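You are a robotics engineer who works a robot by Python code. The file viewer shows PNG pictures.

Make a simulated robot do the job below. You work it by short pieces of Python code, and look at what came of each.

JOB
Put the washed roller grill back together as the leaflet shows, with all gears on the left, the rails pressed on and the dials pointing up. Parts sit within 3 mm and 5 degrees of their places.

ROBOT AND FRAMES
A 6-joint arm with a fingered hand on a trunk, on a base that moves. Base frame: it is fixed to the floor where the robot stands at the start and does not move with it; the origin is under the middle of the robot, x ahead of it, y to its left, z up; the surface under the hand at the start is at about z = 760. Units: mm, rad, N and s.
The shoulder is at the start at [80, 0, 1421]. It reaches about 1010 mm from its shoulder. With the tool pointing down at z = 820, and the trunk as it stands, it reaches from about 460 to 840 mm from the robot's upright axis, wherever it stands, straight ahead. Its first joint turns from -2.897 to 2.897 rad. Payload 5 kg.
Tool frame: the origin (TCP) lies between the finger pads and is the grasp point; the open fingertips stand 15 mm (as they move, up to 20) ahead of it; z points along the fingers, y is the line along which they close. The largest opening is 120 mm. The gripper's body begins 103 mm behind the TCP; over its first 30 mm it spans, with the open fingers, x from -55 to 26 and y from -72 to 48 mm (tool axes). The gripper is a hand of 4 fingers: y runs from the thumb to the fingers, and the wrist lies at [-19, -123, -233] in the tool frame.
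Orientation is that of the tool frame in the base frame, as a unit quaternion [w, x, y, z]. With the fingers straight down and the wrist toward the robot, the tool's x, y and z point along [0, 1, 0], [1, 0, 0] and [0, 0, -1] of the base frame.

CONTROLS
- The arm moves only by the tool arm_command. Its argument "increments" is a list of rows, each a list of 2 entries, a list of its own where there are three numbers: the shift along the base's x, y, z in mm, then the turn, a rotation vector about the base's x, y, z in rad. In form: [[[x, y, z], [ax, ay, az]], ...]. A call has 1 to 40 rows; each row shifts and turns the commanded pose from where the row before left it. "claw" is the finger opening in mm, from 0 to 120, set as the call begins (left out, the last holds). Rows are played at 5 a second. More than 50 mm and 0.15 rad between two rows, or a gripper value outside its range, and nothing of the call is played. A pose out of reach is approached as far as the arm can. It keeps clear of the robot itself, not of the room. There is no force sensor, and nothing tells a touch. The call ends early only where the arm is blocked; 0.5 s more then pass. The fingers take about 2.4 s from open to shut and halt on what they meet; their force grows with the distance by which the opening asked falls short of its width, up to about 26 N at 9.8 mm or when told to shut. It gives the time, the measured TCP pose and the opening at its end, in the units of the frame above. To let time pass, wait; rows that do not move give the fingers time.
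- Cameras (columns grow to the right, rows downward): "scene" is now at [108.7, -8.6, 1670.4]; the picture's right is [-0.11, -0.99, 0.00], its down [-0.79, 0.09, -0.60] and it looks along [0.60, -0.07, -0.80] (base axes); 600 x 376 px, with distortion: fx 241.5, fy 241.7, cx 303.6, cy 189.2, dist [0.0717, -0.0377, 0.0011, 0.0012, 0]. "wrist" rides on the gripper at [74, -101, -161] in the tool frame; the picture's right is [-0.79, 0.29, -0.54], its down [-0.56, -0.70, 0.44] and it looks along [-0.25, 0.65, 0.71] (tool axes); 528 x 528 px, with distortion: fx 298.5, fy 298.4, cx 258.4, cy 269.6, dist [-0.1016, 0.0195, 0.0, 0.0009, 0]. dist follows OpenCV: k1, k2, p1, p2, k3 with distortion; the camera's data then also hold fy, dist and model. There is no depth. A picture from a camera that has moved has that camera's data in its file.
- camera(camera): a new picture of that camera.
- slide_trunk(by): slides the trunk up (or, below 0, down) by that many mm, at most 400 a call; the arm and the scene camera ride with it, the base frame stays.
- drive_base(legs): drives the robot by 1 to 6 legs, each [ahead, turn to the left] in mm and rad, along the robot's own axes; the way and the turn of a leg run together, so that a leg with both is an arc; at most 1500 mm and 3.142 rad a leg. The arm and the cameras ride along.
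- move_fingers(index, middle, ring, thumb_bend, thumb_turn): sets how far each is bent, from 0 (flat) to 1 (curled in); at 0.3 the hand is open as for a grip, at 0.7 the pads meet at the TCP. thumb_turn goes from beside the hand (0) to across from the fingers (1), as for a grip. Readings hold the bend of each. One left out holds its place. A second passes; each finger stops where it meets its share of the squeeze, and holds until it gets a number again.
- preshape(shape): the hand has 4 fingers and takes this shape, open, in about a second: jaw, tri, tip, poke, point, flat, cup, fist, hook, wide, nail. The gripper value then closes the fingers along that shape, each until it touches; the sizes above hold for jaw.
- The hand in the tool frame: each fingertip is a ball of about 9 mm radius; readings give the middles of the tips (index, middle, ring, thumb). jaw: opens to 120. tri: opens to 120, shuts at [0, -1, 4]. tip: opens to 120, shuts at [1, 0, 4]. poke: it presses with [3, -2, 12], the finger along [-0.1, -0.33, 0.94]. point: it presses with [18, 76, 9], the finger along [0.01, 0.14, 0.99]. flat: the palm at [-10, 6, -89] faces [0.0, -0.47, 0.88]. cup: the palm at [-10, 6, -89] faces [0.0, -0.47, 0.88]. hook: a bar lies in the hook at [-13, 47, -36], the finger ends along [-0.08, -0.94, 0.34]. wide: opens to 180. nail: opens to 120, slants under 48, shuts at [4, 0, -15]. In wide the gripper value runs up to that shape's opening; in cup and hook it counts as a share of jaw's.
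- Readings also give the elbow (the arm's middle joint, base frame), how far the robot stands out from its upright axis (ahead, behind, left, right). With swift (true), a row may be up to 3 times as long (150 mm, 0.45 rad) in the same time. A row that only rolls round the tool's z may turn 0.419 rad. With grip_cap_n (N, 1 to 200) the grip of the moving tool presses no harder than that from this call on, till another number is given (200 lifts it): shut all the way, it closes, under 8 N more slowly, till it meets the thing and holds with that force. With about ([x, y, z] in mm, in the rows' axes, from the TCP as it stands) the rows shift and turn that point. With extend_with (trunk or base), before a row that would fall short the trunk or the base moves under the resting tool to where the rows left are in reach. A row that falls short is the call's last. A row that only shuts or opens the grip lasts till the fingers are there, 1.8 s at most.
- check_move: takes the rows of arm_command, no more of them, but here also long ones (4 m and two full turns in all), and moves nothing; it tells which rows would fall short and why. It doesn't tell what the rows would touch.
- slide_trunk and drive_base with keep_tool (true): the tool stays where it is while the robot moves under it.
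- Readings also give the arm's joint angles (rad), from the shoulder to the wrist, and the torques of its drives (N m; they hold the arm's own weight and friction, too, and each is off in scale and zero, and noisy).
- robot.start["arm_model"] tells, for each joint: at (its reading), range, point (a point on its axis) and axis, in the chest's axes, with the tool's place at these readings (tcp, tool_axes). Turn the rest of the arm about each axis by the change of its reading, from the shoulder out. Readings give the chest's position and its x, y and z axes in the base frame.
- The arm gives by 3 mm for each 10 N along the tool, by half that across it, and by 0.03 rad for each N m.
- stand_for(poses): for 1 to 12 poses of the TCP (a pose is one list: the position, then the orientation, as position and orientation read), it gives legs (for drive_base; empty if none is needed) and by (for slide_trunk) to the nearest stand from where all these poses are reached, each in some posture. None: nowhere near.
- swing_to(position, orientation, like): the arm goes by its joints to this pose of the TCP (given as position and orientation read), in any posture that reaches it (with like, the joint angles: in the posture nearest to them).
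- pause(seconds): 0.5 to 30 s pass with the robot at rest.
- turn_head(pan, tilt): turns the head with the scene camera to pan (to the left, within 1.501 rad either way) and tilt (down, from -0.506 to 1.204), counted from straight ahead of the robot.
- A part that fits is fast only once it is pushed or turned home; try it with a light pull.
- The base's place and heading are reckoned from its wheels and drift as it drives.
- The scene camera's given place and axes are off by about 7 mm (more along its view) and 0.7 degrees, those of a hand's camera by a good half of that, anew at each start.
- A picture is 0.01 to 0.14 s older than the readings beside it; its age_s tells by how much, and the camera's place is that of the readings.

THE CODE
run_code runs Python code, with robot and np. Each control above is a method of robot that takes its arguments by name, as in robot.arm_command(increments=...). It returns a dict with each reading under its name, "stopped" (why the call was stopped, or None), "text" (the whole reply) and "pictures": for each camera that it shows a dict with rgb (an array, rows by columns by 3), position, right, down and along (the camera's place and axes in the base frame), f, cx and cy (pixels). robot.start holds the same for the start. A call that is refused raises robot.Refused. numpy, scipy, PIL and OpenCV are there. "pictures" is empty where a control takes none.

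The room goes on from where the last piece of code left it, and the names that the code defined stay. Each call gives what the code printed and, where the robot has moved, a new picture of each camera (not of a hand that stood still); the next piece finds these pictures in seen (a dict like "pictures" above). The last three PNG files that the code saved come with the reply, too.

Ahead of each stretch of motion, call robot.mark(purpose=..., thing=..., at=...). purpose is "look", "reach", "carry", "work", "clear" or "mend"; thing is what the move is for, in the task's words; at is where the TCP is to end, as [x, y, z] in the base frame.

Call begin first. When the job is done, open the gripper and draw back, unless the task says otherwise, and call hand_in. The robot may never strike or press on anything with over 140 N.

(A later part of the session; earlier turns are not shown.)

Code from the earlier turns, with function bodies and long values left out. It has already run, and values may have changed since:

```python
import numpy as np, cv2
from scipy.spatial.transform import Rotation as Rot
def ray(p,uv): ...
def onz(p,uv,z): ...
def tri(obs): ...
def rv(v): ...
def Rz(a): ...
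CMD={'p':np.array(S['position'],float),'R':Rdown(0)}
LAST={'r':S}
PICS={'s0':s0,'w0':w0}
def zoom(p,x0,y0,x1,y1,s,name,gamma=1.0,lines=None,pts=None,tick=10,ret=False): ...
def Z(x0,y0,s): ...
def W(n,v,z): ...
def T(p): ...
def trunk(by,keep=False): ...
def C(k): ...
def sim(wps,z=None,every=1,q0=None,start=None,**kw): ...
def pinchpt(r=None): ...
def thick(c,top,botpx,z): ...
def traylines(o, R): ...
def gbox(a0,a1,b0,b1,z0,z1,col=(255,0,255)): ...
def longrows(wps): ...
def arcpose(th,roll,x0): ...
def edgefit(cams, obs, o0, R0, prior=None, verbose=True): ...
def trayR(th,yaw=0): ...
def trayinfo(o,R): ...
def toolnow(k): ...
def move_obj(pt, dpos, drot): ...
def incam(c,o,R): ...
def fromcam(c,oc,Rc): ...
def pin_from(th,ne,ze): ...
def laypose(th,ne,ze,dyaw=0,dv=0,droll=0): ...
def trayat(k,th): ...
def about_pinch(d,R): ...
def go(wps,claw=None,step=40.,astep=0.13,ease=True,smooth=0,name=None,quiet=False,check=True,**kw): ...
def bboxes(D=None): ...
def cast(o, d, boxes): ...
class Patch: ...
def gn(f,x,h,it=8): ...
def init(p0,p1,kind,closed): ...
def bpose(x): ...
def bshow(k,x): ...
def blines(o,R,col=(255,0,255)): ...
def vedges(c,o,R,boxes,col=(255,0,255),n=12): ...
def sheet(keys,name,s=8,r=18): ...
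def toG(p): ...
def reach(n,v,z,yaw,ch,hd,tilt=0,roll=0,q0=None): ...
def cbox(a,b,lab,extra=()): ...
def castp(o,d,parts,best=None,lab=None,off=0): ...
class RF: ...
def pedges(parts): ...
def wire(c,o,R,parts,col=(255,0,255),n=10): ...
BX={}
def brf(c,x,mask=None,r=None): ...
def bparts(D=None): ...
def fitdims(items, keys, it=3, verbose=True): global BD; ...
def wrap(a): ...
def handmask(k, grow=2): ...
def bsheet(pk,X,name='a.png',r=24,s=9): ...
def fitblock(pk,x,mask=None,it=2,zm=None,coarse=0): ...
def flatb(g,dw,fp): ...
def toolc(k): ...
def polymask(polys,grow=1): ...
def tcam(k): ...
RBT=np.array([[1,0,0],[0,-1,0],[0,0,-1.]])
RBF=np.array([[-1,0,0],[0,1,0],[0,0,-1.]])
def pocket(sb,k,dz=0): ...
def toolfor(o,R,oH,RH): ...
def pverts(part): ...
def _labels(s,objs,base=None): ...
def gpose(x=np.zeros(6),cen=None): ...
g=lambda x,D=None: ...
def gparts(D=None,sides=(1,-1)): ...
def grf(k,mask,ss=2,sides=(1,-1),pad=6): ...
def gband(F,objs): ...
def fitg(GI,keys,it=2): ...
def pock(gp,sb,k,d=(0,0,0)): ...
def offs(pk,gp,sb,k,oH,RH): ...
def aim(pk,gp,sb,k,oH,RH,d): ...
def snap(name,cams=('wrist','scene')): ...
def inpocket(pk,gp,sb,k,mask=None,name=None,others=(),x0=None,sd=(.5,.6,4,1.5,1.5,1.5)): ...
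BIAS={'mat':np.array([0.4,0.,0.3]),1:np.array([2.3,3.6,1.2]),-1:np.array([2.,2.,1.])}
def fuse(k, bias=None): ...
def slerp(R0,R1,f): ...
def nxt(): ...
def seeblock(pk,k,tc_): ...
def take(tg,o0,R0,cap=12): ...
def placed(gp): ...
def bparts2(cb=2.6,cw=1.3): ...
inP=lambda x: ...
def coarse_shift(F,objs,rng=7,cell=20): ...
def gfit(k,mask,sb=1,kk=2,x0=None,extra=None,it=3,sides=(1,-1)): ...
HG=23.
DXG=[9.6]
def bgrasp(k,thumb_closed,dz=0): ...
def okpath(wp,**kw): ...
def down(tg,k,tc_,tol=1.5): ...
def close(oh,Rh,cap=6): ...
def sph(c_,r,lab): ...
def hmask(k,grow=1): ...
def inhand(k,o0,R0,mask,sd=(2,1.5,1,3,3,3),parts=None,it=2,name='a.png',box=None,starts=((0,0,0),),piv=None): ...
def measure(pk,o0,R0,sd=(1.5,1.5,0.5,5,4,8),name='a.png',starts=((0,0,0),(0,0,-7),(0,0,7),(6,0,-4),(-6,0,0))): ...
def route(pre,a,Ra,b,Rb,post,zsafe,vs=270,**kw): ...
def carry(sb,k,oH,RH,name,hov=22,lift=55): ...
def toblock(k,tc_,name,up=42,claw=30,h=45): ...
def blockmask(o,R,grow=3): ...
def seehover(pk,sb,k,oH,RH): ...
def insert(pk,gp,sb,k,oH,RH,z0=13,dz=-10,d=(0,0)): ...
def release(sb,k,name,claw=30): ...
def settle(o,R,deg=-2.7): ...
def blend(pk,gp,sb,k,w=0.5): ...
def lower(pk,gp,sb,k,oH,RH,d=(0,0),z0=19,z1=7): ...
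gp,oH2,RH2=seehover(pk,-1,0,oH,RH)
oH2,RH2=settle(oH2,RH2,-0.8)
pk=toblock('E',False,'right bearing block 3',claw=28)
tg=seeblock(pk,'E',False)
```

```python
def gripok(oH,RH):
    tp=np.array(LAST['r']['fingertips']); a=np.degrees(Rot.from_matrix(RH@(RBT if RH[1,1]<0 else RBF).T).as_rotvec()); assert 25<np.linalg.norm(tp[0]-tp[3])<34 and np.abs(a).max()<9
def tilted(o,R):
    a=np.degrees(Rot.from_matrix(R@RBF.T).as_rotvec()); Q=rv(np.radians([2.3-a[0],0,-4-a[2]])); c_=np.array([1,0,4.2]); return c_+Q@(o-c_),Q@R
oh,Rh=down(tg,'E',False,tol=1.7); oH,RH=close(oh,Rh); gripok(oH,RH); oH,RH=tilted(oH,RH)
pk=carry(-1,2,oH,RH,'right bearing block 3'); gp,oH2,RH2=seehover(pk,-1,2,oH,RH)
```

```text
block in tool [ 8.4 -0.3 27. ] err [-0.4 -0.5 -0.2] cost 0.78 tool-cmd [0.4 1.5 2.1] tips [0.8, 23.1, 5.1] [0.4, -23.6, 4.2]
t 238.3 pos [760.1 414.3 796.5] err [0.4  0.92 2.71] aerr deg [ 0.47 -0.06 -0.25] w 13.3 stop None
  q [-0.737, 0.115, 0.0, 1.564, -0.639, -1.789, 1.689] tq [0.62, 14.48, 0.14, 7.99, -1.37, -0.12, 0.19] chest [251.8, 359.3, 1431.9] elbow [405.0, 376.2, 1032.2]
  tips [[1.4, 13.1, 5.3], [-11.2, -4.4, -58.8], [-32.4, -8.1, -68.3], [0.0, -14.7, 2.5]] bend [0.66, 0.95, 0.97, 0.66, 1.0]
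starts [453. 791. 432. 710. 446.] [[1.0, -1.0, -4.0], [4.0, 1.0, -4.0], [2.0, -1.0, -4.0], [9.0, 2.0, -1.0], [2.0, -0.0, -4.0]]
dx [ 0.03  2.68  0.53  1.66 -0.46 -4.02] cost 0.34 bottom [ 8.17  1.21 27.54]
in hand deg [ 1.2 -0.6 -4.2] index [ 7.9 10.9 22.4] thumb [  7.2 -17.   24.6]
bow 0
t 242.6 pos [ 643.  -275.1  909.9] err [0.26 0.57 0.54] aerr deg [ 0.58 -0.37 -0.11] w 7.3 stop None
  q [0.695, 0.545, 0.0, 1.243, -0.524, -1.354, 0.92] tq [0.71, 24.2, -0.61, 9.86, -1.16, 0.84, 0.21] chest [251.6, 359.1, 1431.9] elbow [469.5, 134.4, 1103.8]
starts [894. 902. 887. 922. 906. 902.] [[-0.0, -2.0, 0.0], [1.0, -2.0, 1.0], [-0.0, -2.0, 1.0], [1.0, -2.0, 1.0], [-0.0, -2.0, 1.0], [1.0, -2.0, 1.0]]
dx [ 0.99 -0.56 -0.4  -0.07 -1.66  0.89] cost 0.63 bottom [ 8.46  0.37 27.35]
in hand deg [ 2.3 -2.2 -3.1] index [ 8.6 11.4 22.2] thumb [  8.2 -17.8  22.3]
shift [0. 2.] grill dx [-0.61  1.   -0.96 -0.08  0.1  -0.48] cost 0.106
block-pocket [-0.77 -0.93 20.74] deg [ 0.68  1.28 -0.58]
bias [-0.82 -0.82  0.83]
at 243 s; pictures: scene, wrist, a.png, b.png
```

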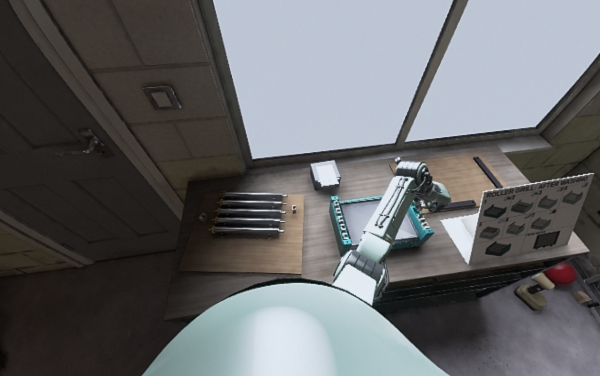

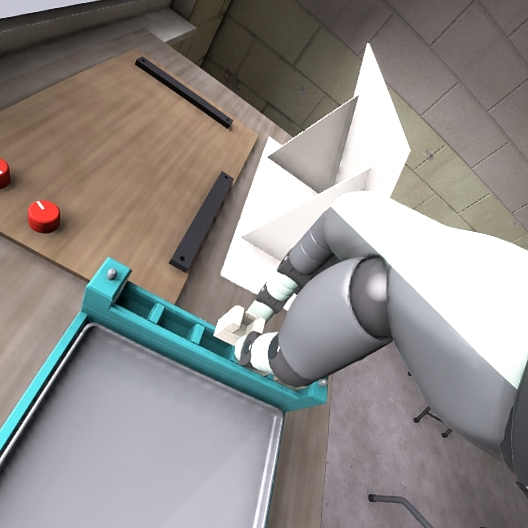

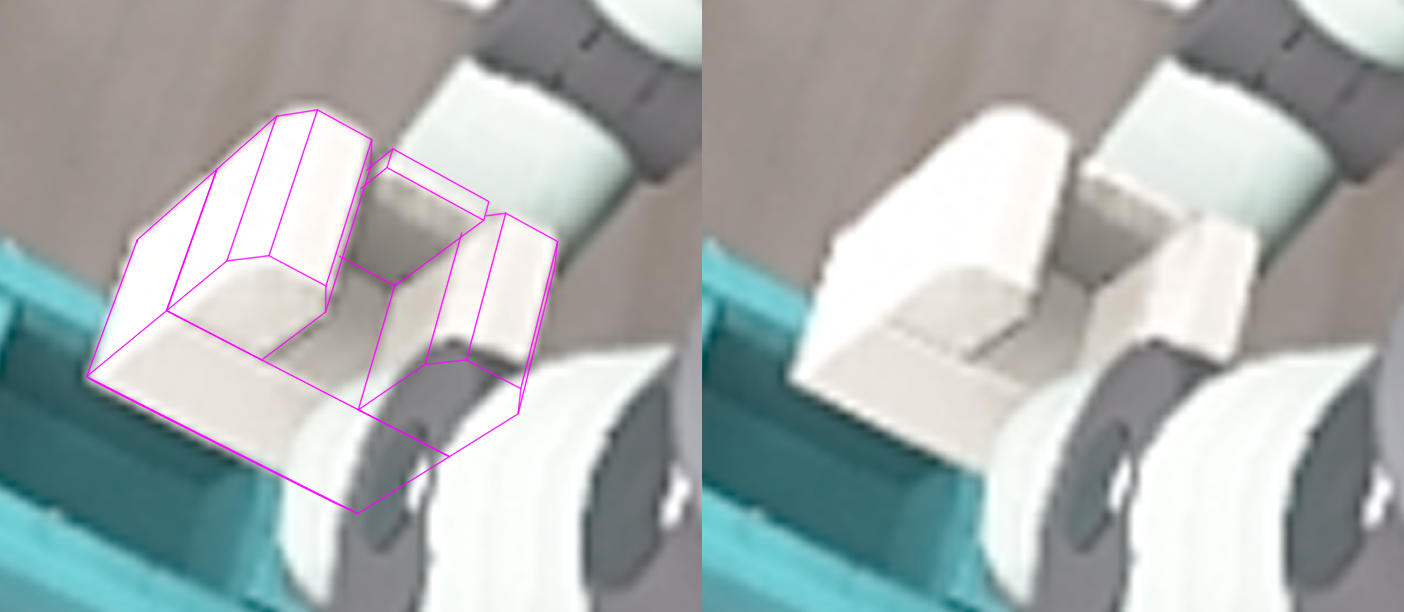

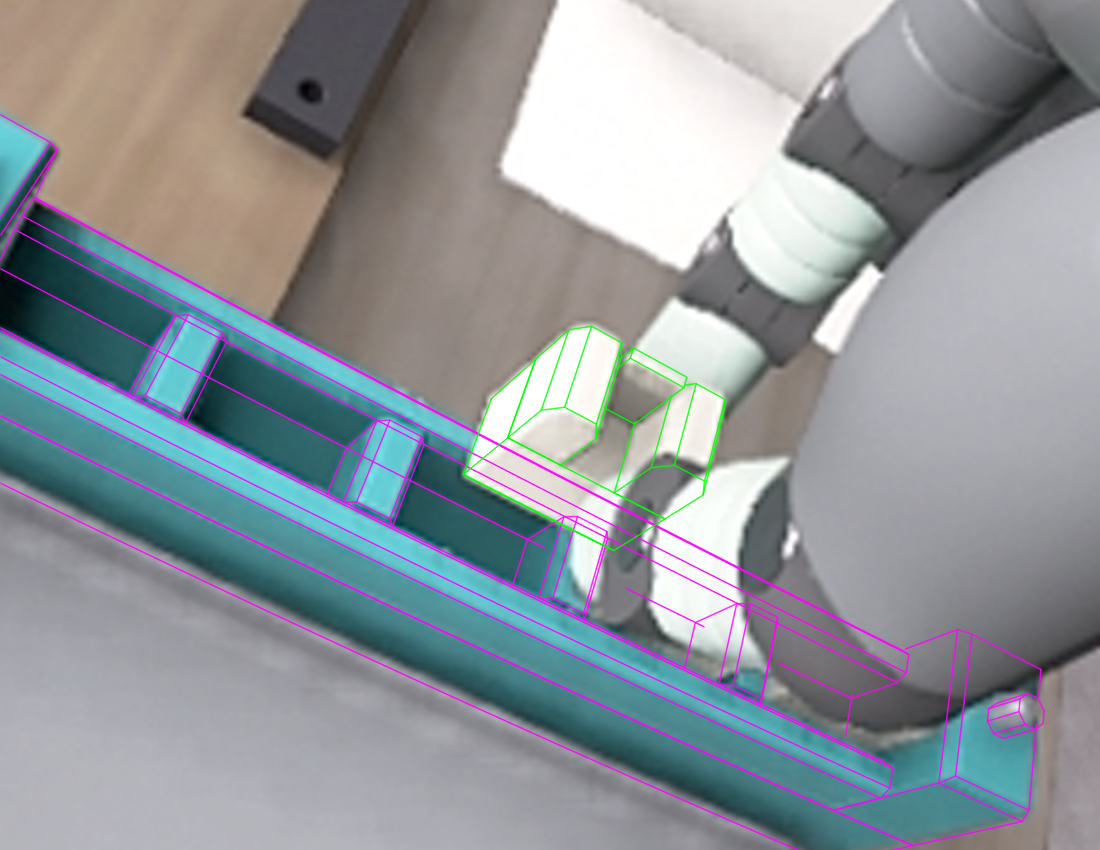

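```python
oH2,RH2=settle(oH2,RH2,-0.8); e=blend(pk,gp,-1,2); print(e)
insert(pk,gp,-1,2,oH2,RH2,dz=-9.5+e[2],d=tuple(e[:2])); release(-1,2,'right bearing block 3')
```

```text
[-0.58 -0.78 -0.74]
t 243.9 pos [ 642.3 -272.7  879.8] err [-0.05  2.51  1.64] aerr deg [ 0.31 -0.47 -0.22] w 7.3 stop None
  q [0.695, 0.52, 0.0, 1.19, -0.536, -1.271, 0.983] tq [1.05, 23.82, -0.44, 10.0, -1.04, 0.9, 0.25] chest [251.7, 359.0, 1431.9] elbow [464.3, 142.3, 1095.3]
shift [-2.  1.] grill dx [ 0.47  1.79 -0.37 -0.21 -0.11 -0.32] cost 0.117
block-pocket [ 0.31  0.52 -7.99] deg [ 0.05  0.08 -0.26]
slip px (np.float64(-0.9873734505873061), 0, 0)
t 245.6 pos [ 642.4 -272.7  880.1] err [0.05 2.51 1.94] aerr deg [ 0.31 -0.47 -0.22] w 31.3 stop None
  q [0.695, 0.52, 0.0, 1.192, -0.536, -1.272, 0.983] tq [1.09, 24.35, -0.18, 9.38, -1.06, 0.78, 0.16] chest [251.7, 359.0, 1431.9] elbow [464.3, 142.3, 1095.3]
  tips [[0.8, 24.9, 4.7], [-11.9, -5.7, -57.7], [-32.5, -8.0, -66.1], [0.0, -25.9, 4.0]] bend [0.59, 0.94, 0.95, 0.6, 1.0]
shift [-1.  2.] grill dx [ 0.27  1.68 -0.51 -0.16 -0.03 -0.26] cost 0.12
pocket -1 2 off [-0.81 -0.03  0.59 -0.72  1.5  -2.16] cost 0.45
at 246 s; pictures: scene, wrist, a.png, b.png
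```

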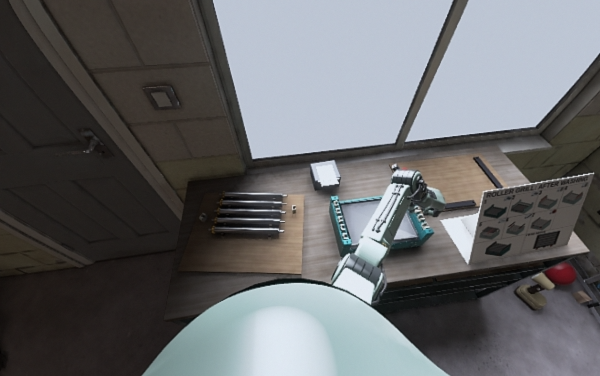

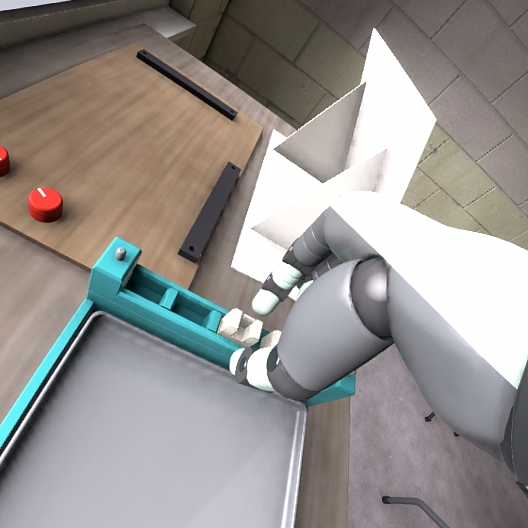

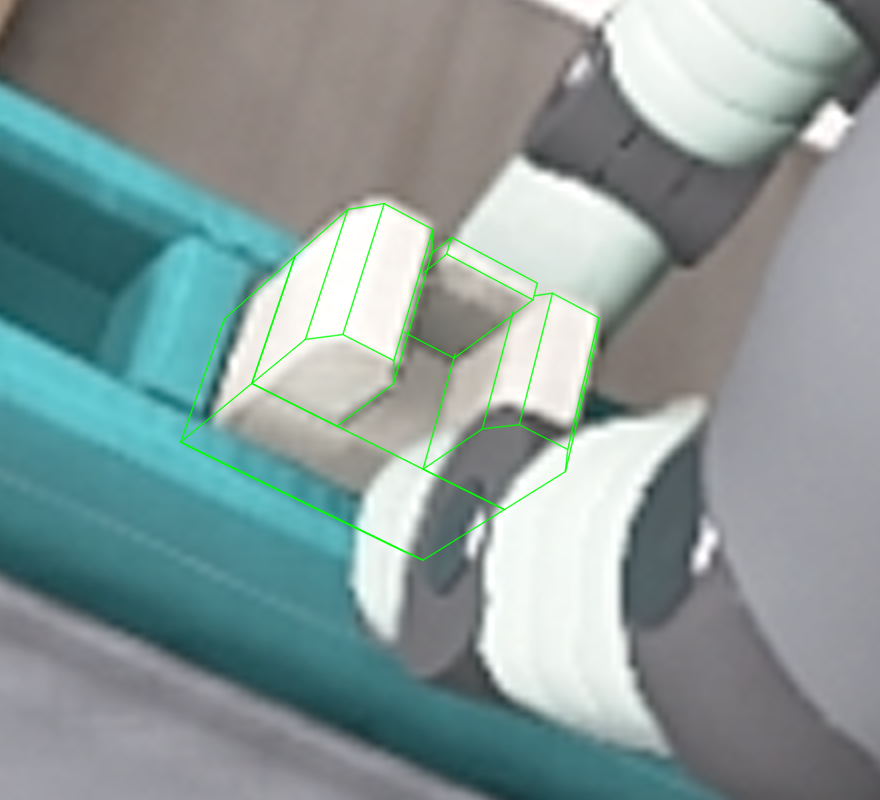

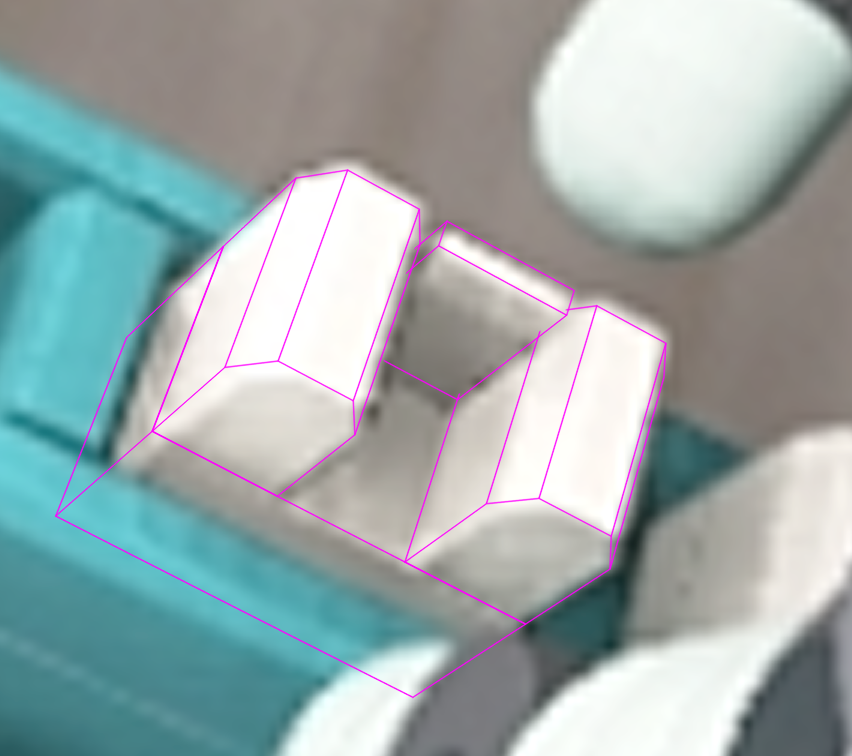

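```python
L=[(k,np.round(T(PICS[k]['cmd'][0])).tolist()) for k in PICS if k[0]=='w' and 'cmd' in PICS[k] and T(PICS[k]['cmd'][0])[1]>300]; print(L)
def near(n,v,z): return min(L,key=lambda q:np.linalg.norm(np.array(q[1])-[n,v,z]))[0]
kJ=near(875,332,840); kB=near(652,383,840); kF=near(635,643,840); kE=near(638,588,840); print(kJ,kB,kF,kE)
zoom(PICS[kJ],0,230,220,500,5,'a.png',0.7); zoom(PICS[kB],0,100,200,370,5,'b.png',0.7); zoom(PICS[kF],125,80,245,240,8,'c.png',0.55)
```

```text
[('w43', [649.0, 446.0, 842.0]), ('w44', [650.0, 444.0, 796.0]), ('w60', [596.0, 377.0, 840.0]), ('w61', [595.0, 377.0, 795.0]), ('w62', [595.0, 377.0, 795.0]), ('w66', [874.0, 330.0, 840.0]), ('w67', [874.0, 329.0, 794.0]), ('w68', [874.0, 329.0, 794.0]), ('w72', [655.0, 750.0, 840.0]), ('w73', [658.0, 748.0, 794.0]), ('w74', [658.0, 748.0, 794.0]), ('w79', [652.0, 382.0, 840.0]), ('w80', [652.0, 378.0, 794.0]), ('w81', [652.0, 378.0, 794.0]), ('w85', [635.0, 639.0, 839.0]), ('w86', [635.0, 639.0, 794.0]), ('w87', [635.0, 639.0, 794.0]), ('w91', [638.0, 586.0, 839.0]), ('w92', [638.0, 584.0, 794.0]), ('w93', [638.0, 584.0, 794.0])]
w66 w79 w85 w91
at 246 s; pictures: a.png, b.png, c.png
```

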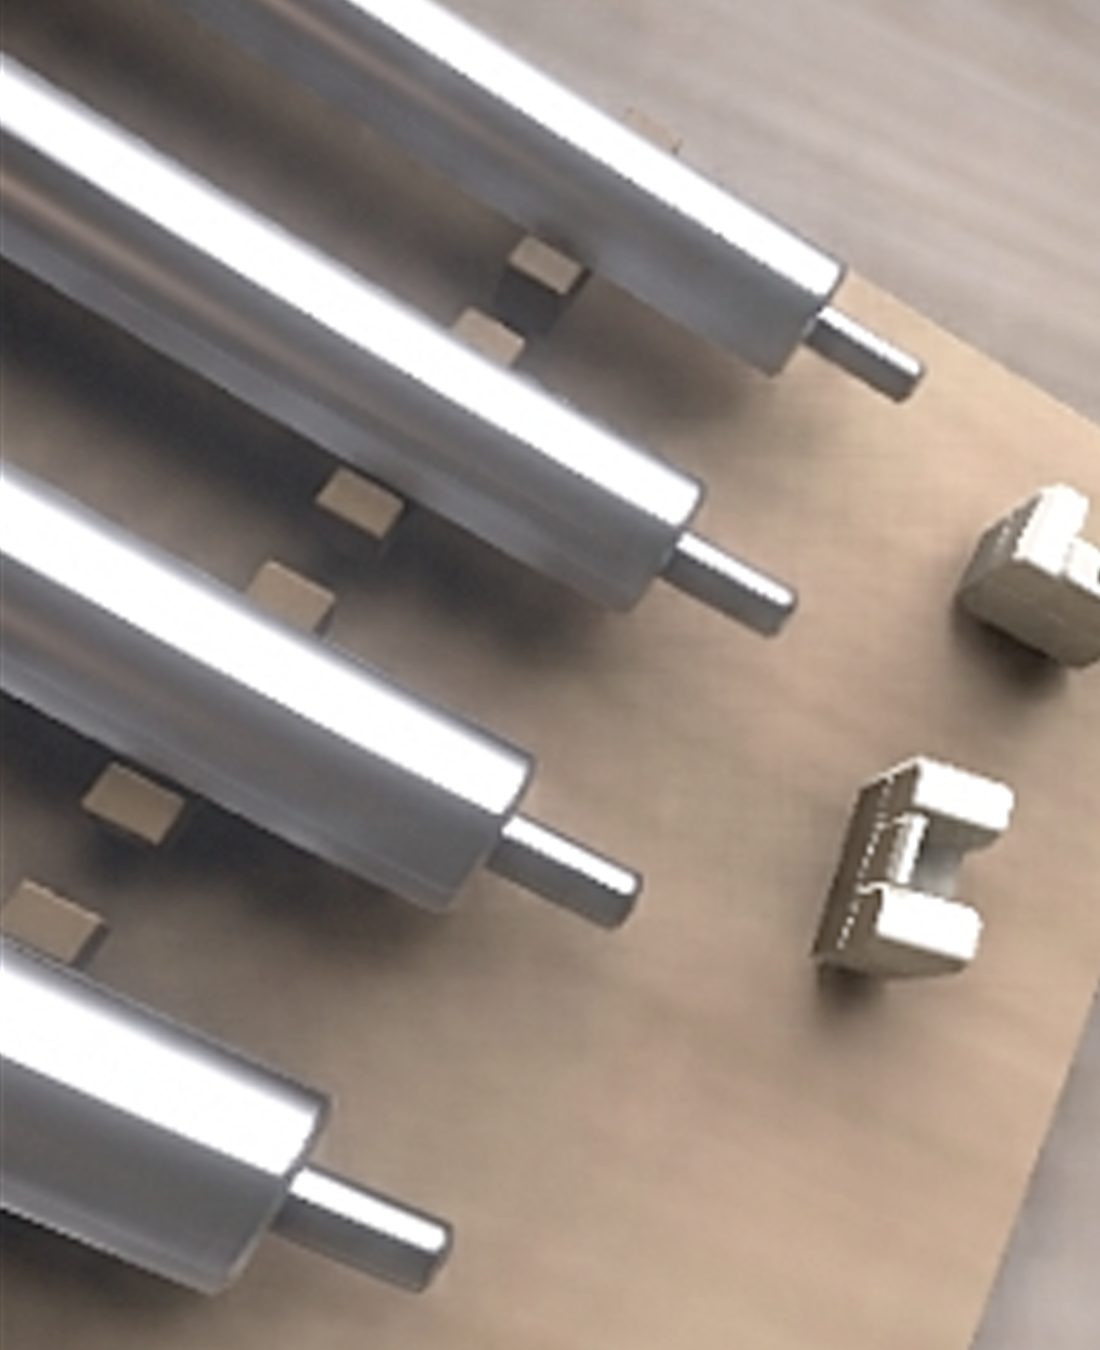

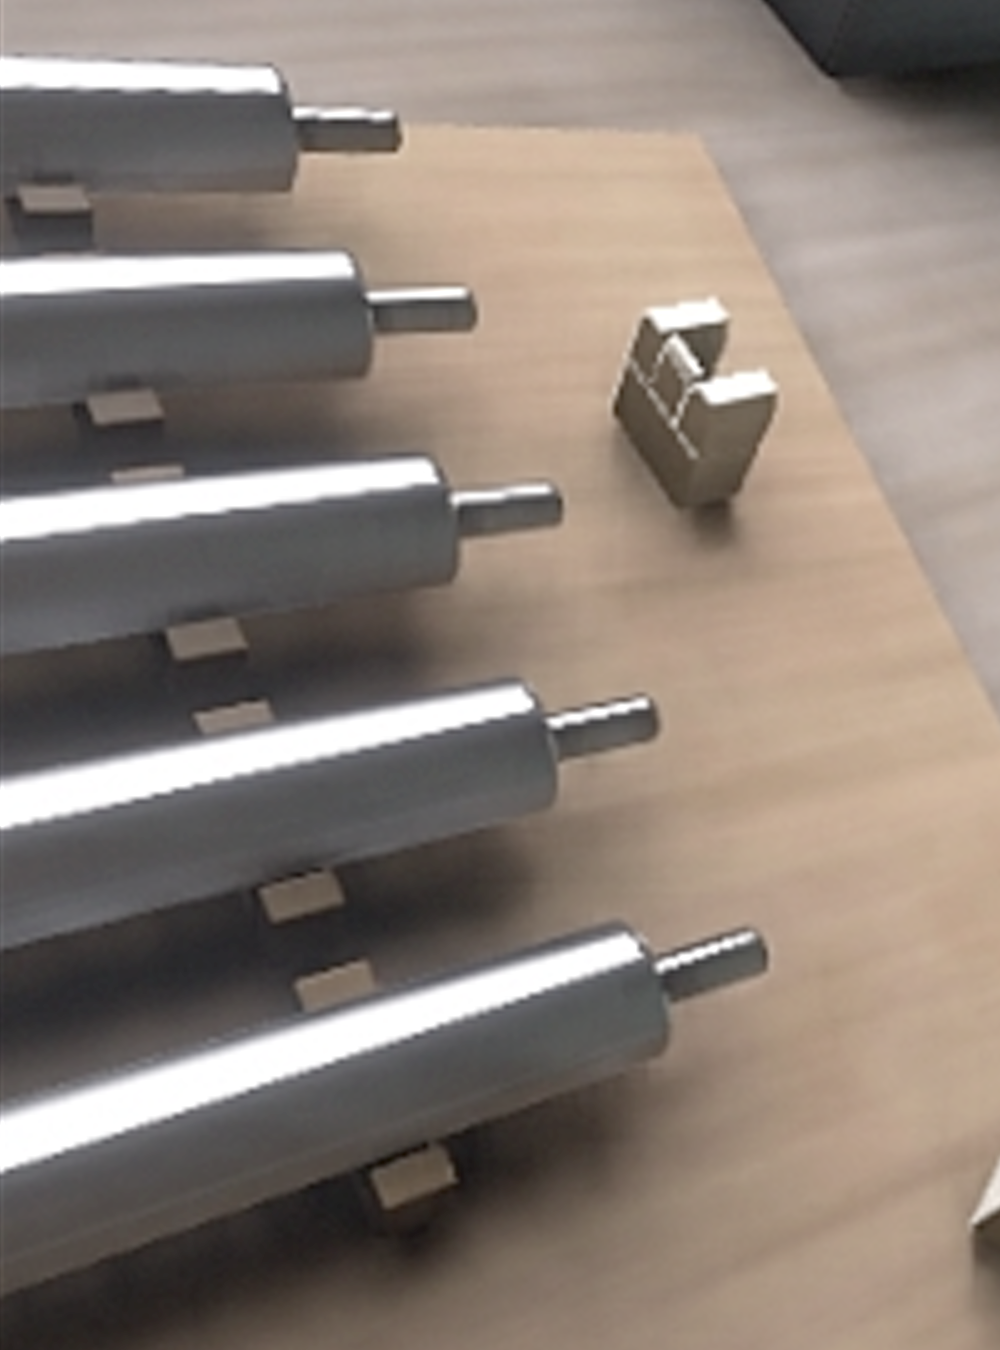

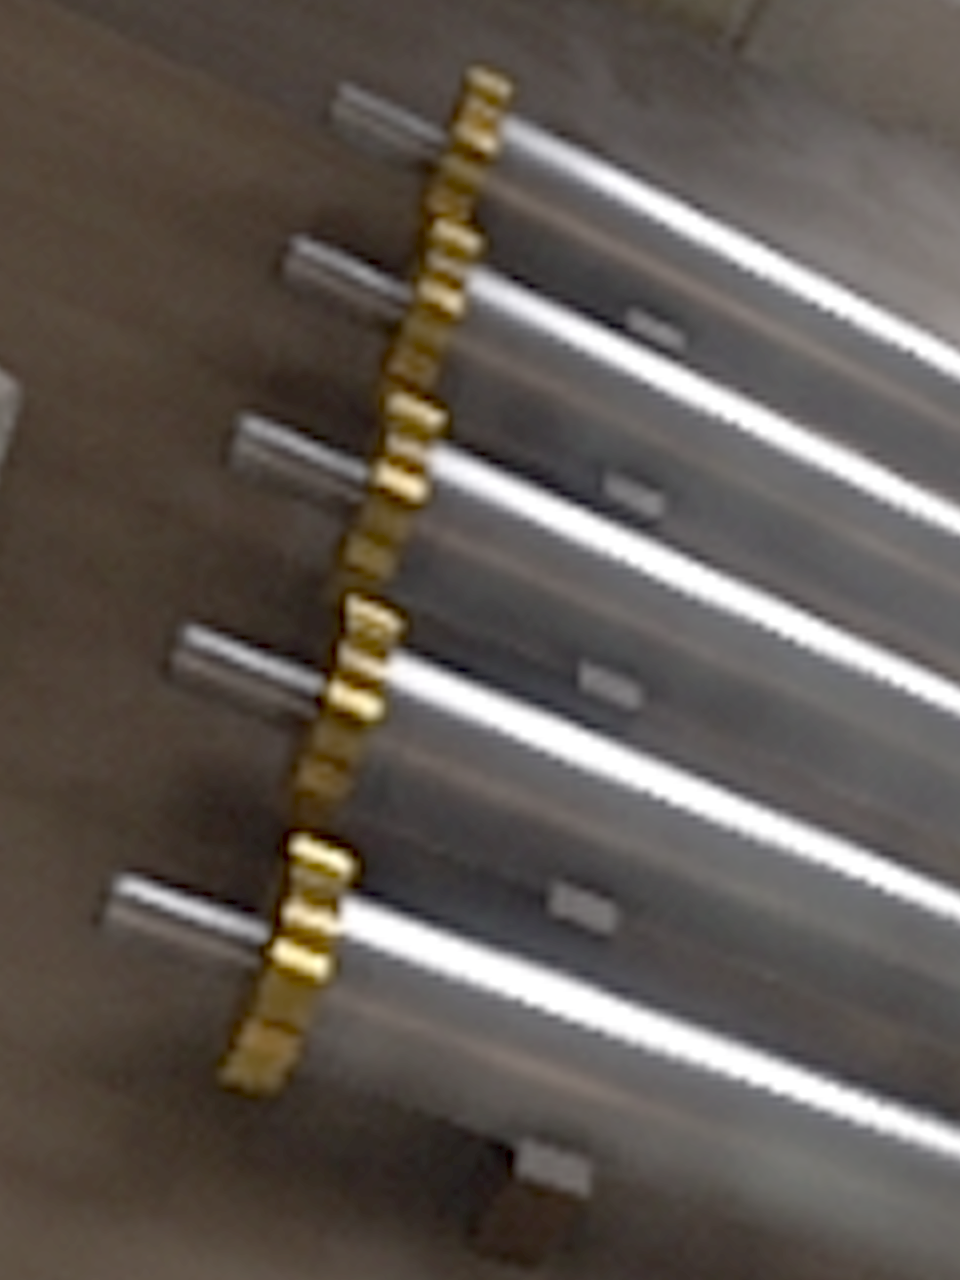

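```python
RO={}
def add(pk,z,e,d):
    for i,uv in d.items(): RO.setdefault((i,e),[]).append((pk,np.array(z(*uv))))
add('w66',Z(0,230,5),'R',{4:(910,382),3:(782,614),2:(624,901),1:(435,1259)})
add('w79',Z(0,100,5),'R',{4:(396,132),3:(470,307),2:(557,501),1:(653,715),0:(760,948)})
add('w85',Z(125,80,8),'L',{4:(338,105),3:(290,258),2:(238,440),1:(178,648),0:(113,900)})
add('w33',Z(0,0,2.5),'R',{0:(509,1095),1:(595,1077),2:(670,1061),3:(736,1046),4:(795,1033)})
add('w33',Z(0,0,2.5),'L',{0:(464,533),1:(529,547),2:(588,561),3:(644,572),4:(694,584)})
add('w34',Z(0,0,2.5),'R',{0:(771,1139),1:(861,1128),2:(935,1118),3:(997,1108),4:(1051,1100)})
add('w34',Z(0,0,2.5),'L',{0:(703,474),1:(768,502)})
RE={}
for key in sorted(RO):
    p,e=tri([(C(k),uv) for k,uv in RO[key]])[:2]; RE[key]=p; print(key,T(p).round(1),np.abs(e).max().round(1))
for i in range(5): print(i,np.linalg.norm(RE[i,'L']-RE[i,'R']).round(1),np.degrees(np.arctan2(*(T(RE[i,'L'])-T(RE[i,'R']))[:2])).round(2))
def width(pk,z,a,b,P):
    c=C(pk); r1,r2=ray(c,z(*a))[0],ray(c,z(*b))[0]; return np.linalg.norm(P-c['position'])*np.arccos(r1@r2)
ax=(RE[1,'L']-RE[1,'R']); ax/=np.linalg.norm(ax); z=Z(0,230,5)
print('body',width('w66',z,(330,1098),(218,1294),RE[1,'R']+22*ax),'stub',width('w66',z,(452,1228),(418,1290),RE[1,'R']))
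print('gear',width('w85',Z(125,80,8),(330,838),(252,1096),RE[0,'L']-23*ax))
def along(pk,z,uv,i):
    c=C(pk); r=ray(c,z(*uv))[0]; a=(RE[i,'L']-RE[i,'R']); a/=np.linalg.norm(a); t=np.linalg.lstsq(np.c_[a,-r],c['position']-RE[i,'R'],rcond=None)[0]; return t[0]
print('body end',along('w66',z,(274,1196),1),'gear',along('w85',Z(125,80,8),(262,955),0),along('w85',Z(125,80,8),(322,975),0))
print('cradle',T(onz(C('w66'),z(130,805),778)[0]),T(onz(C('w66'),z(55,920),778)[0]), T(tri([(C('w66'),z(132,803)),(C('w79'),Z(0,100,5)(205,640))])[0]))
```

```text
(0, 'L') [781.5 708.5 787.5] 0.7
(0, 'R') [724.3 408.8 788.8] 1.4
(1, 'L') [824.6 700.6 788. ] 0.2
(1, 'R') [768.5 400.4 787.5] 2.2
(2, 'L') [867.7 692.2 787.2] 0.1
(2, 'R') [811.6 392.4 787.4] 2.4
(3, 'L') [911.3 684.3 787.8] 0.4
(3, 'R') [854.9 384.5 786.9] 2.3
(4, 'L') [954.7 675.7 787.6] 0.3
(4, 'R') [898.1 376.3 786.9] 2.5
0 305.2 10.8
1 305.4 10.58
2 305.0 10.6
3 305.1 10.64
4 304.7 10.7
body 21.042322837010396 stub 6.828164527635877
gear 32.02156975609536
body end 19.7582133499344 gear 287.19866223944433 279.88955767417957
cradle [808.37 452.99 778.  ] [794.11 454.65 778.  ] [807.51 451.5  786.84]
at 246 s; pictures: none, as the robot has not moved
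```

```python
_sl=slerp
def yawof(R): y=T(R[:,1]); return np.arctan2(y[1],y[0])
def slerp(R0,R1,f):
    a,b=yawof(R0),yawof(R1); return Rz(a+(b-a)*f)@_sl(Rz(-a)@R0,Rz(-b)@R1,f)
BX['I'][:2]+=W(0,-1,0)[:2]
sim([bgrasp('I',False,57),bgrasp('I',False,0)],start=bgrasp('I',False,60),q0=np.array([0.2,.7,0,.8,.6,-1.5,-1.8]))
sim([bgrasp('H',False,57),bgrasp('H',False,0)],start=bgrasp('H',False,60),q0=np.array([-0.4,.7,0,.6,.45,-.9,-.8]))
pk=toblock('I',False,'right bearing block 4',claw=28); tg=seeblock(pk,'I',False)
```

```text
2 rows; max err 2.0 leaf 472 grill 59 elbow z 1168 qmin [ 0.25  0.78  0.24  0.62 -1.54 -2.02] qmax [ 0.25  0.9   0.58  0.64 -1.36 -1.89] end [ 0.25  0.9   0.24  0.64 -1.36 -2.02]
2 rows; max err 0.0 leaf 719 grill 331 elbow z 1122 qmin [-0.39  0.62  0.74  0.44 -1.   -0.85] qmax [-0.39  0.65  0.88  0.48 -0.9  -0.79] end [-0.39  0.65  0.74  0.48 -0.9  -0.85]
bow 0
t 251.3 pos [894.2 142.7 841.3] err [-0.78  3.06  2.  ] aerr deg [-0.15  0.6  -0.21] w 28.4 stop None
  q [0.25, 0.744, 0.0, 0.693, 0.618, -1.609, -1.838] tq [1.17, 26.29, -0.62, 7.98, 1.35, -0.7, 0.23] chest [251.5, 359.1, 1431.9] elbow [594.4, 186.4, 1157.6]
I moved [-0.71  2.24] 0.9 cost 1.66
tool-cmd [-0.85  1.93  2.02]
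at 251 s; pictures: scene, wrist, a.png
```

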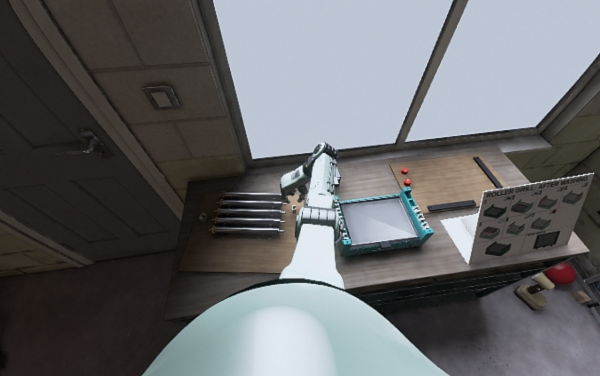

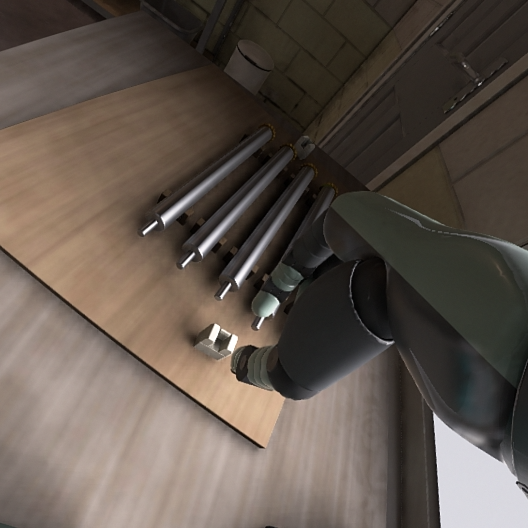

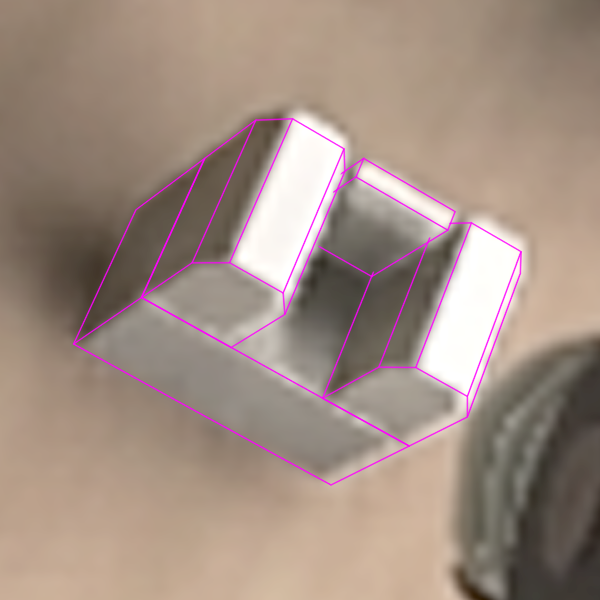

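```python
n_=T(CMD['p']); trunk(-25)
def down(tg,k,tc_,tol=1.5):
    n=nxt(); go(([(tg[0]+[0,0,20],tg[1])] if CMD['p'][2]-tg[0][2]>30 else [(tg[0]+[0,0,15],tg[1])])+[tg],step=18,quiet=True); snap(n,('wrist',)); pk='w'+n; fuse(pk,BIAS['mat'])
    x,cst=fitblock(pk,BX[k],handmask(pk),coarse=3,it=2); pt,Rt=toolc(pk); o,R=bpose(x); oh=Rt.T@(o-pt); e=oh-[DXG[0],0.2,4.2+HG]
    print('block in tool',oh.round(1),'err',e.round(1),'cost',round(cst,2),'tool-cmd',(pt-CMD['p']).round(1),'tips',LAST['r']['fingertips'][0],LAST['r']['fingertips'][3])
    if abs(e[0])>tol or abs(e[1])>2.5 or abs(e[2])>2: go([(CMD['p']+Rt@e,None)],quiet=True); oh=oh-e; print('corrected')
    return oh,Rt.T@R
oh,Rh=down(tg,'I',False,tol=1.7); oH,RH=close(oh,Rh); gripok(oH,RH)
```

```text
t 252.3 pos [894.9 142.4 816.1] err [-0.08  2.76  1.6 ] aerr deg [-0.06  0.36 -0.21] w 28.4 stop None
  q [0.25, 0.744, 0.0, 0.693, 0.62, -1.607, -1.836] tq [1.01, 25.68, -0.28, 8.23, 1.2, -0.43, 0.14] chest [253.6, 358.8, 1407.1] elbow [592.8, 185.4, 1134.6]
block in tool [ 7.4 -0.5 27. ] err [-1.4 -0.7 -0.2] cost 1.23 tool-cmd [-1.1  3.1  1.8] tips [0.7, 23.1, 3.9] [-0.5, -23.8, 3.3]
t 254.4 pos [894.4 146.8 795.5] err [-1.78  4.74  1.42] aerr deg [-0.19  0.26 -0.21] w 10.2 stop None
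  q [0.246, 0.766, 0.0, 0.588, 0.62, -1.538, -1.881] tq [0.71, 26.76, 0.0, 7.71, 1.21, -0.54, 0.18] chest [252.6, 359.0, 1407.7] elbow [601.6, 185.0, 1142.8]
  tips [[2.4, 13.5, 4.5], [-11.3, -3.9, -57.8], [-33.3, -8.5, -66.6], [0.4, -15.0, 2.6]] bend [0.66, 0.94, 0.96, 0.66, 1.0]
starts [614. 654. 615. 623. 618.] [[1.0, 1.0, -2.0], [-0.0, 0.0, -2.0], [1.0, 1.0, -2.0], [1.0, 0.0, -2.0], [1.0, 1.0, -2.0]]
dx [ 0.25  1.08 -0.4   1.26  0.7  -2.09] cost 0.48 bottom [ 7.91 -0.12 26.52]
in hand deg [ 1.   0.3 -2.7] index [ 6.  13.  22.3] thumb [  6.7 -15.6  23.7]
at 254 s; pictures: scene, wrist, a.png
```

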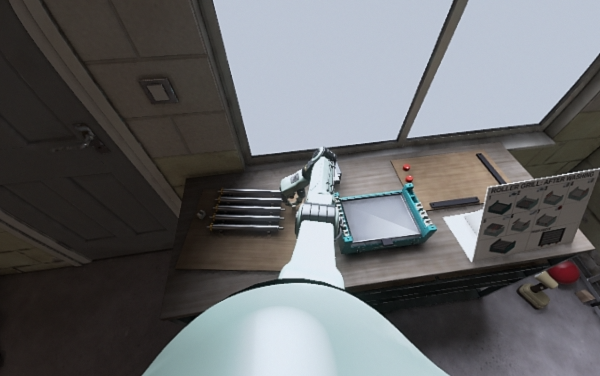

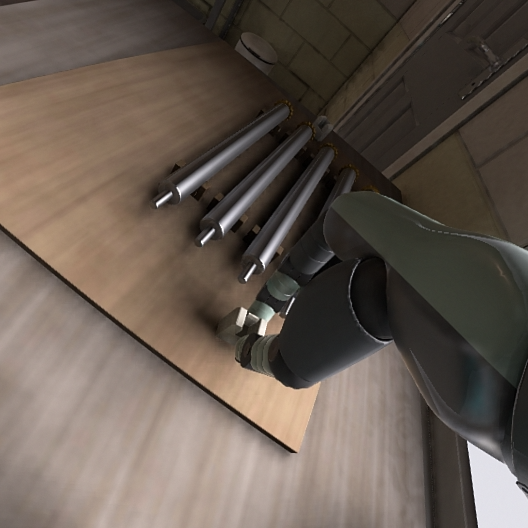

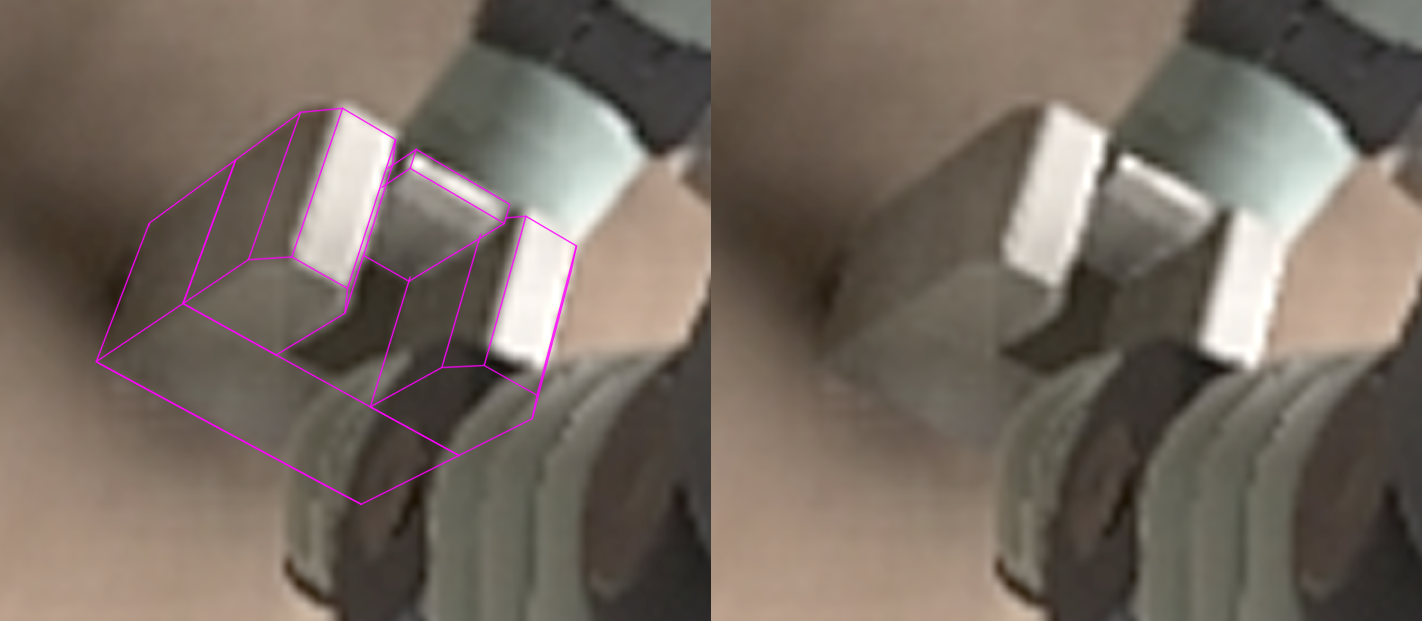

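```python
oH,RH=tilted(oH,RH); BIAS[-1]=np.array([0.4,0.4,1.9])
pk=carry(-1,3,oH,RH,'right bearing block 4'); gp,oH2,RH2=seehover(pk,-1,3,oH,RH)
```

```text
bow 0
t 260.1 pos [ 679.3 -283.4  911.1] err [1.17 2.68 2.19] aerr deg [ 0.37 -0.31 -0.13] w 8.3 stop None
  q [0.649, 0.641, 0.0, 1.15, -0.552, -1.388, 0.951] tq [0.87, 26.06, -0.43, 9.25, -1.06, 0.7, 0.23] chest [252.4, 358.8, 1407.7] elbow [497.3, 121.6, 1100.9]
starts [845. 868. 843. 870. 863. 872.] [[-0.0, -2.0, 1.0], [-0.0, -2.0, 1.0], [-0.0, -2.0, 1.0], [-0.0, -2.0, 0.0], [-1.0, -2.0, 1.0], [0.0, -2.0, 1.0]]
dx [ 0.51 -0.24 -0.39 -0.36 -2.26  0.75] cost 0.62 bottom [ 7.54 -0.81 26.38]
in hand deg [ 2.  -1.9 -3.2] index [ 7.1 13.1 21.9] thumb [  7.1 -15.4  23. ]
shift [-1.  1.] grill dx [ 0.52  1.05 -0.24 -0.03 -0.11 -0.1 ] cost 0.115
block-pocket [-0.78  0.99 22.5 ] deg [ 0.19  2.16 -0.81]
bias [0.06 1.31 2.24]
at 260 s; pictures: scene, wrist, a.png, b.png
```

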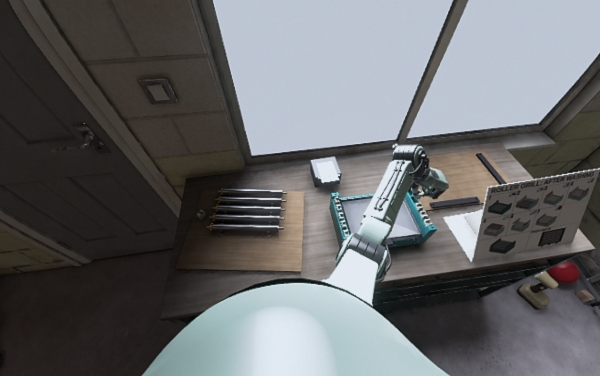

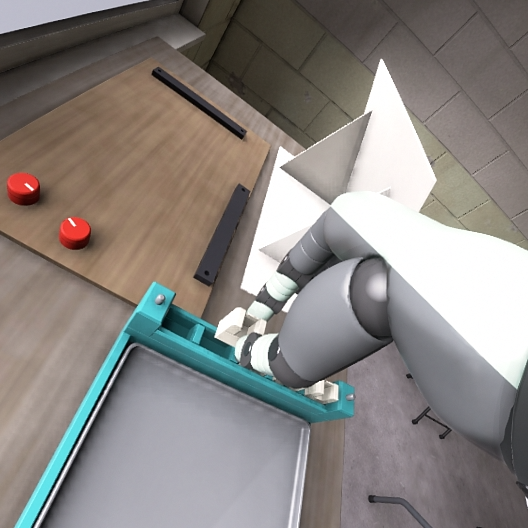

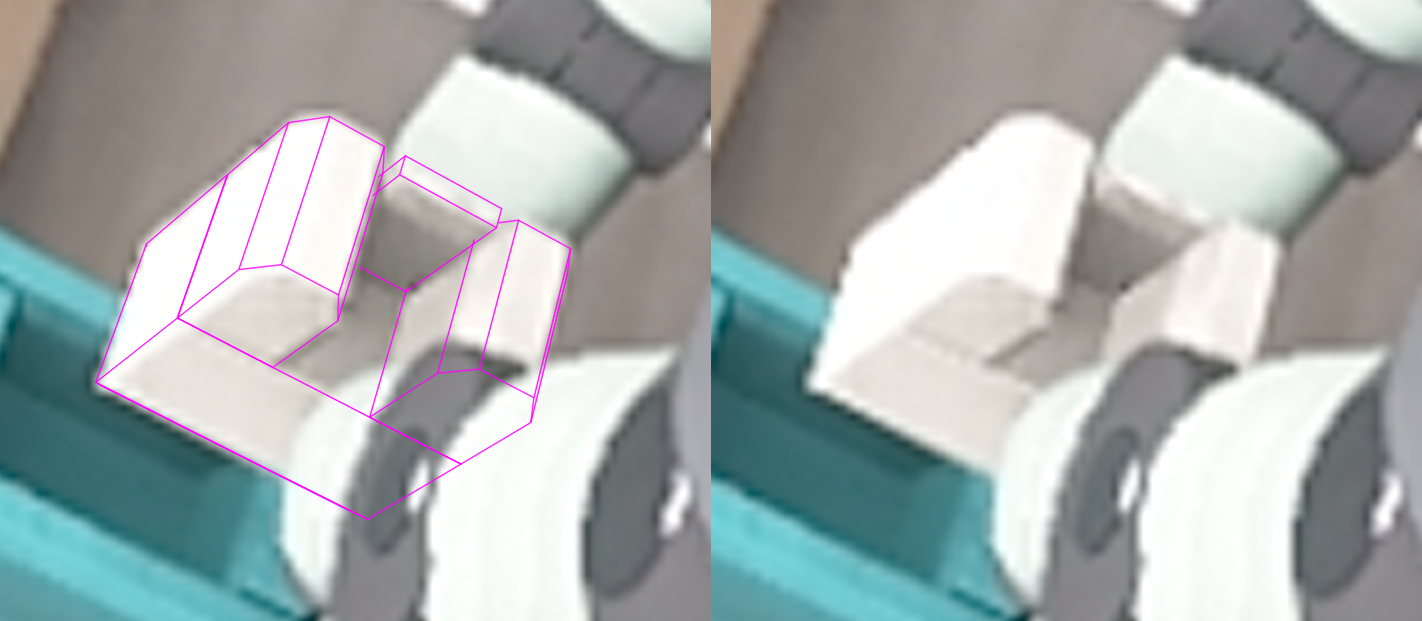

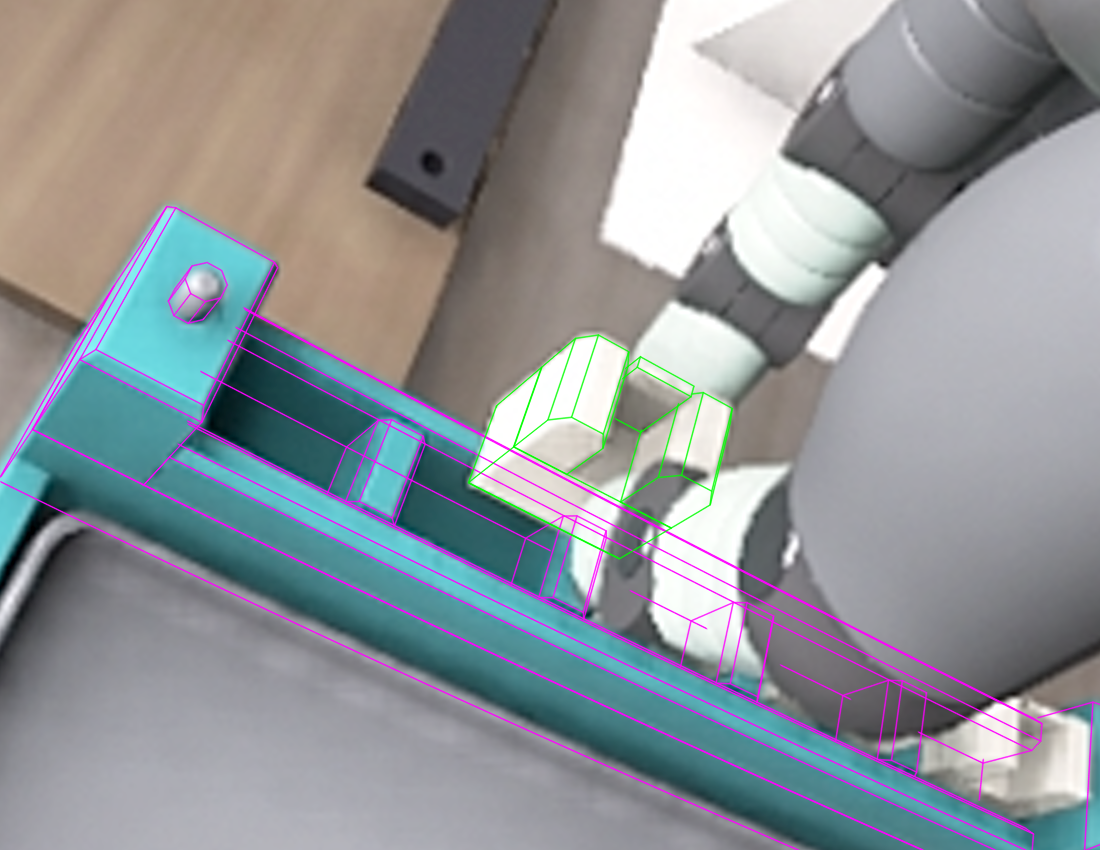

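```python
oH2,RH2=settle(oH2,RH2,-0.8); oH2=oH2+0.6*np.array([-0.36,0.55,1]); e=blend(pk,gp,-1,3); print(e)
insert(pk,gp,-1,3,oH2,RH2,dz=-10+e[2],d=tuple(e[:2])); release(-1,3,'right bearing block 4')
```

```text
[-0.28  0.4   0.17]
t 261.3 pos [ 678.4 -283.1  878.5] err [0.54 3.2  1.63] aerr deg [ 0.3  -0.19  0.  ] w 8.3 stop None
  q [0.656, 0.613, 0.0, 1.101, -0.545, -1.295, 1.005] tq [0.93, 26.47, -0.25, 9.56, -1.21, 0.86, 0.17] chest [252.5, 358.8, 1407.7] elbow [489.1, 125.9, 1099.1]
shift [0. 2.] grill dx [-0.5   0.73 -1.32  0.04 -0.02 -0.25] cost 0.148
block-pocket [ -0.54   1.05 -10.31] deg [-0.16 -0.08  0.1 ]
slip px (np.float64(-0.9886685099523311), 0, 0)
t 262.7 pos [ 678.5 -283.3  879. ] err [0.64 3.   2.13] aerr deg [ 0.21 -0.06 -0.11] w 28.6 stop None
  q [0.656, 0.611, 0.0, 1.103, -0.545, -1.295, 1.004] tq [0.69, 26.14, -0.01, 9.2, -1.1, 0.71, 0.26] chest [252.5, 358.9, 1407.7] elbow [489.1, 125.9, 1099.1]
  tips [[0.7, 25.4, 5.0], [-10.8, -4.1, -61.7], [-32.9, -7.7, -67.1], [-0.1, -24.9, 3.7]] bend [0.58, 0.96, 0.96, 0.6, 1.0]
shift [0. 2.] grill dx [-0.44  0.91 -1.   -0.17 -0.17 -0.14] cost 0.135
pocket -1 3 off [-0.68  0.39 -0.1   0.    1.27  0.46] cost 0.41
at 263 s; pictures: scene, wrist, a.png, b.png
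```

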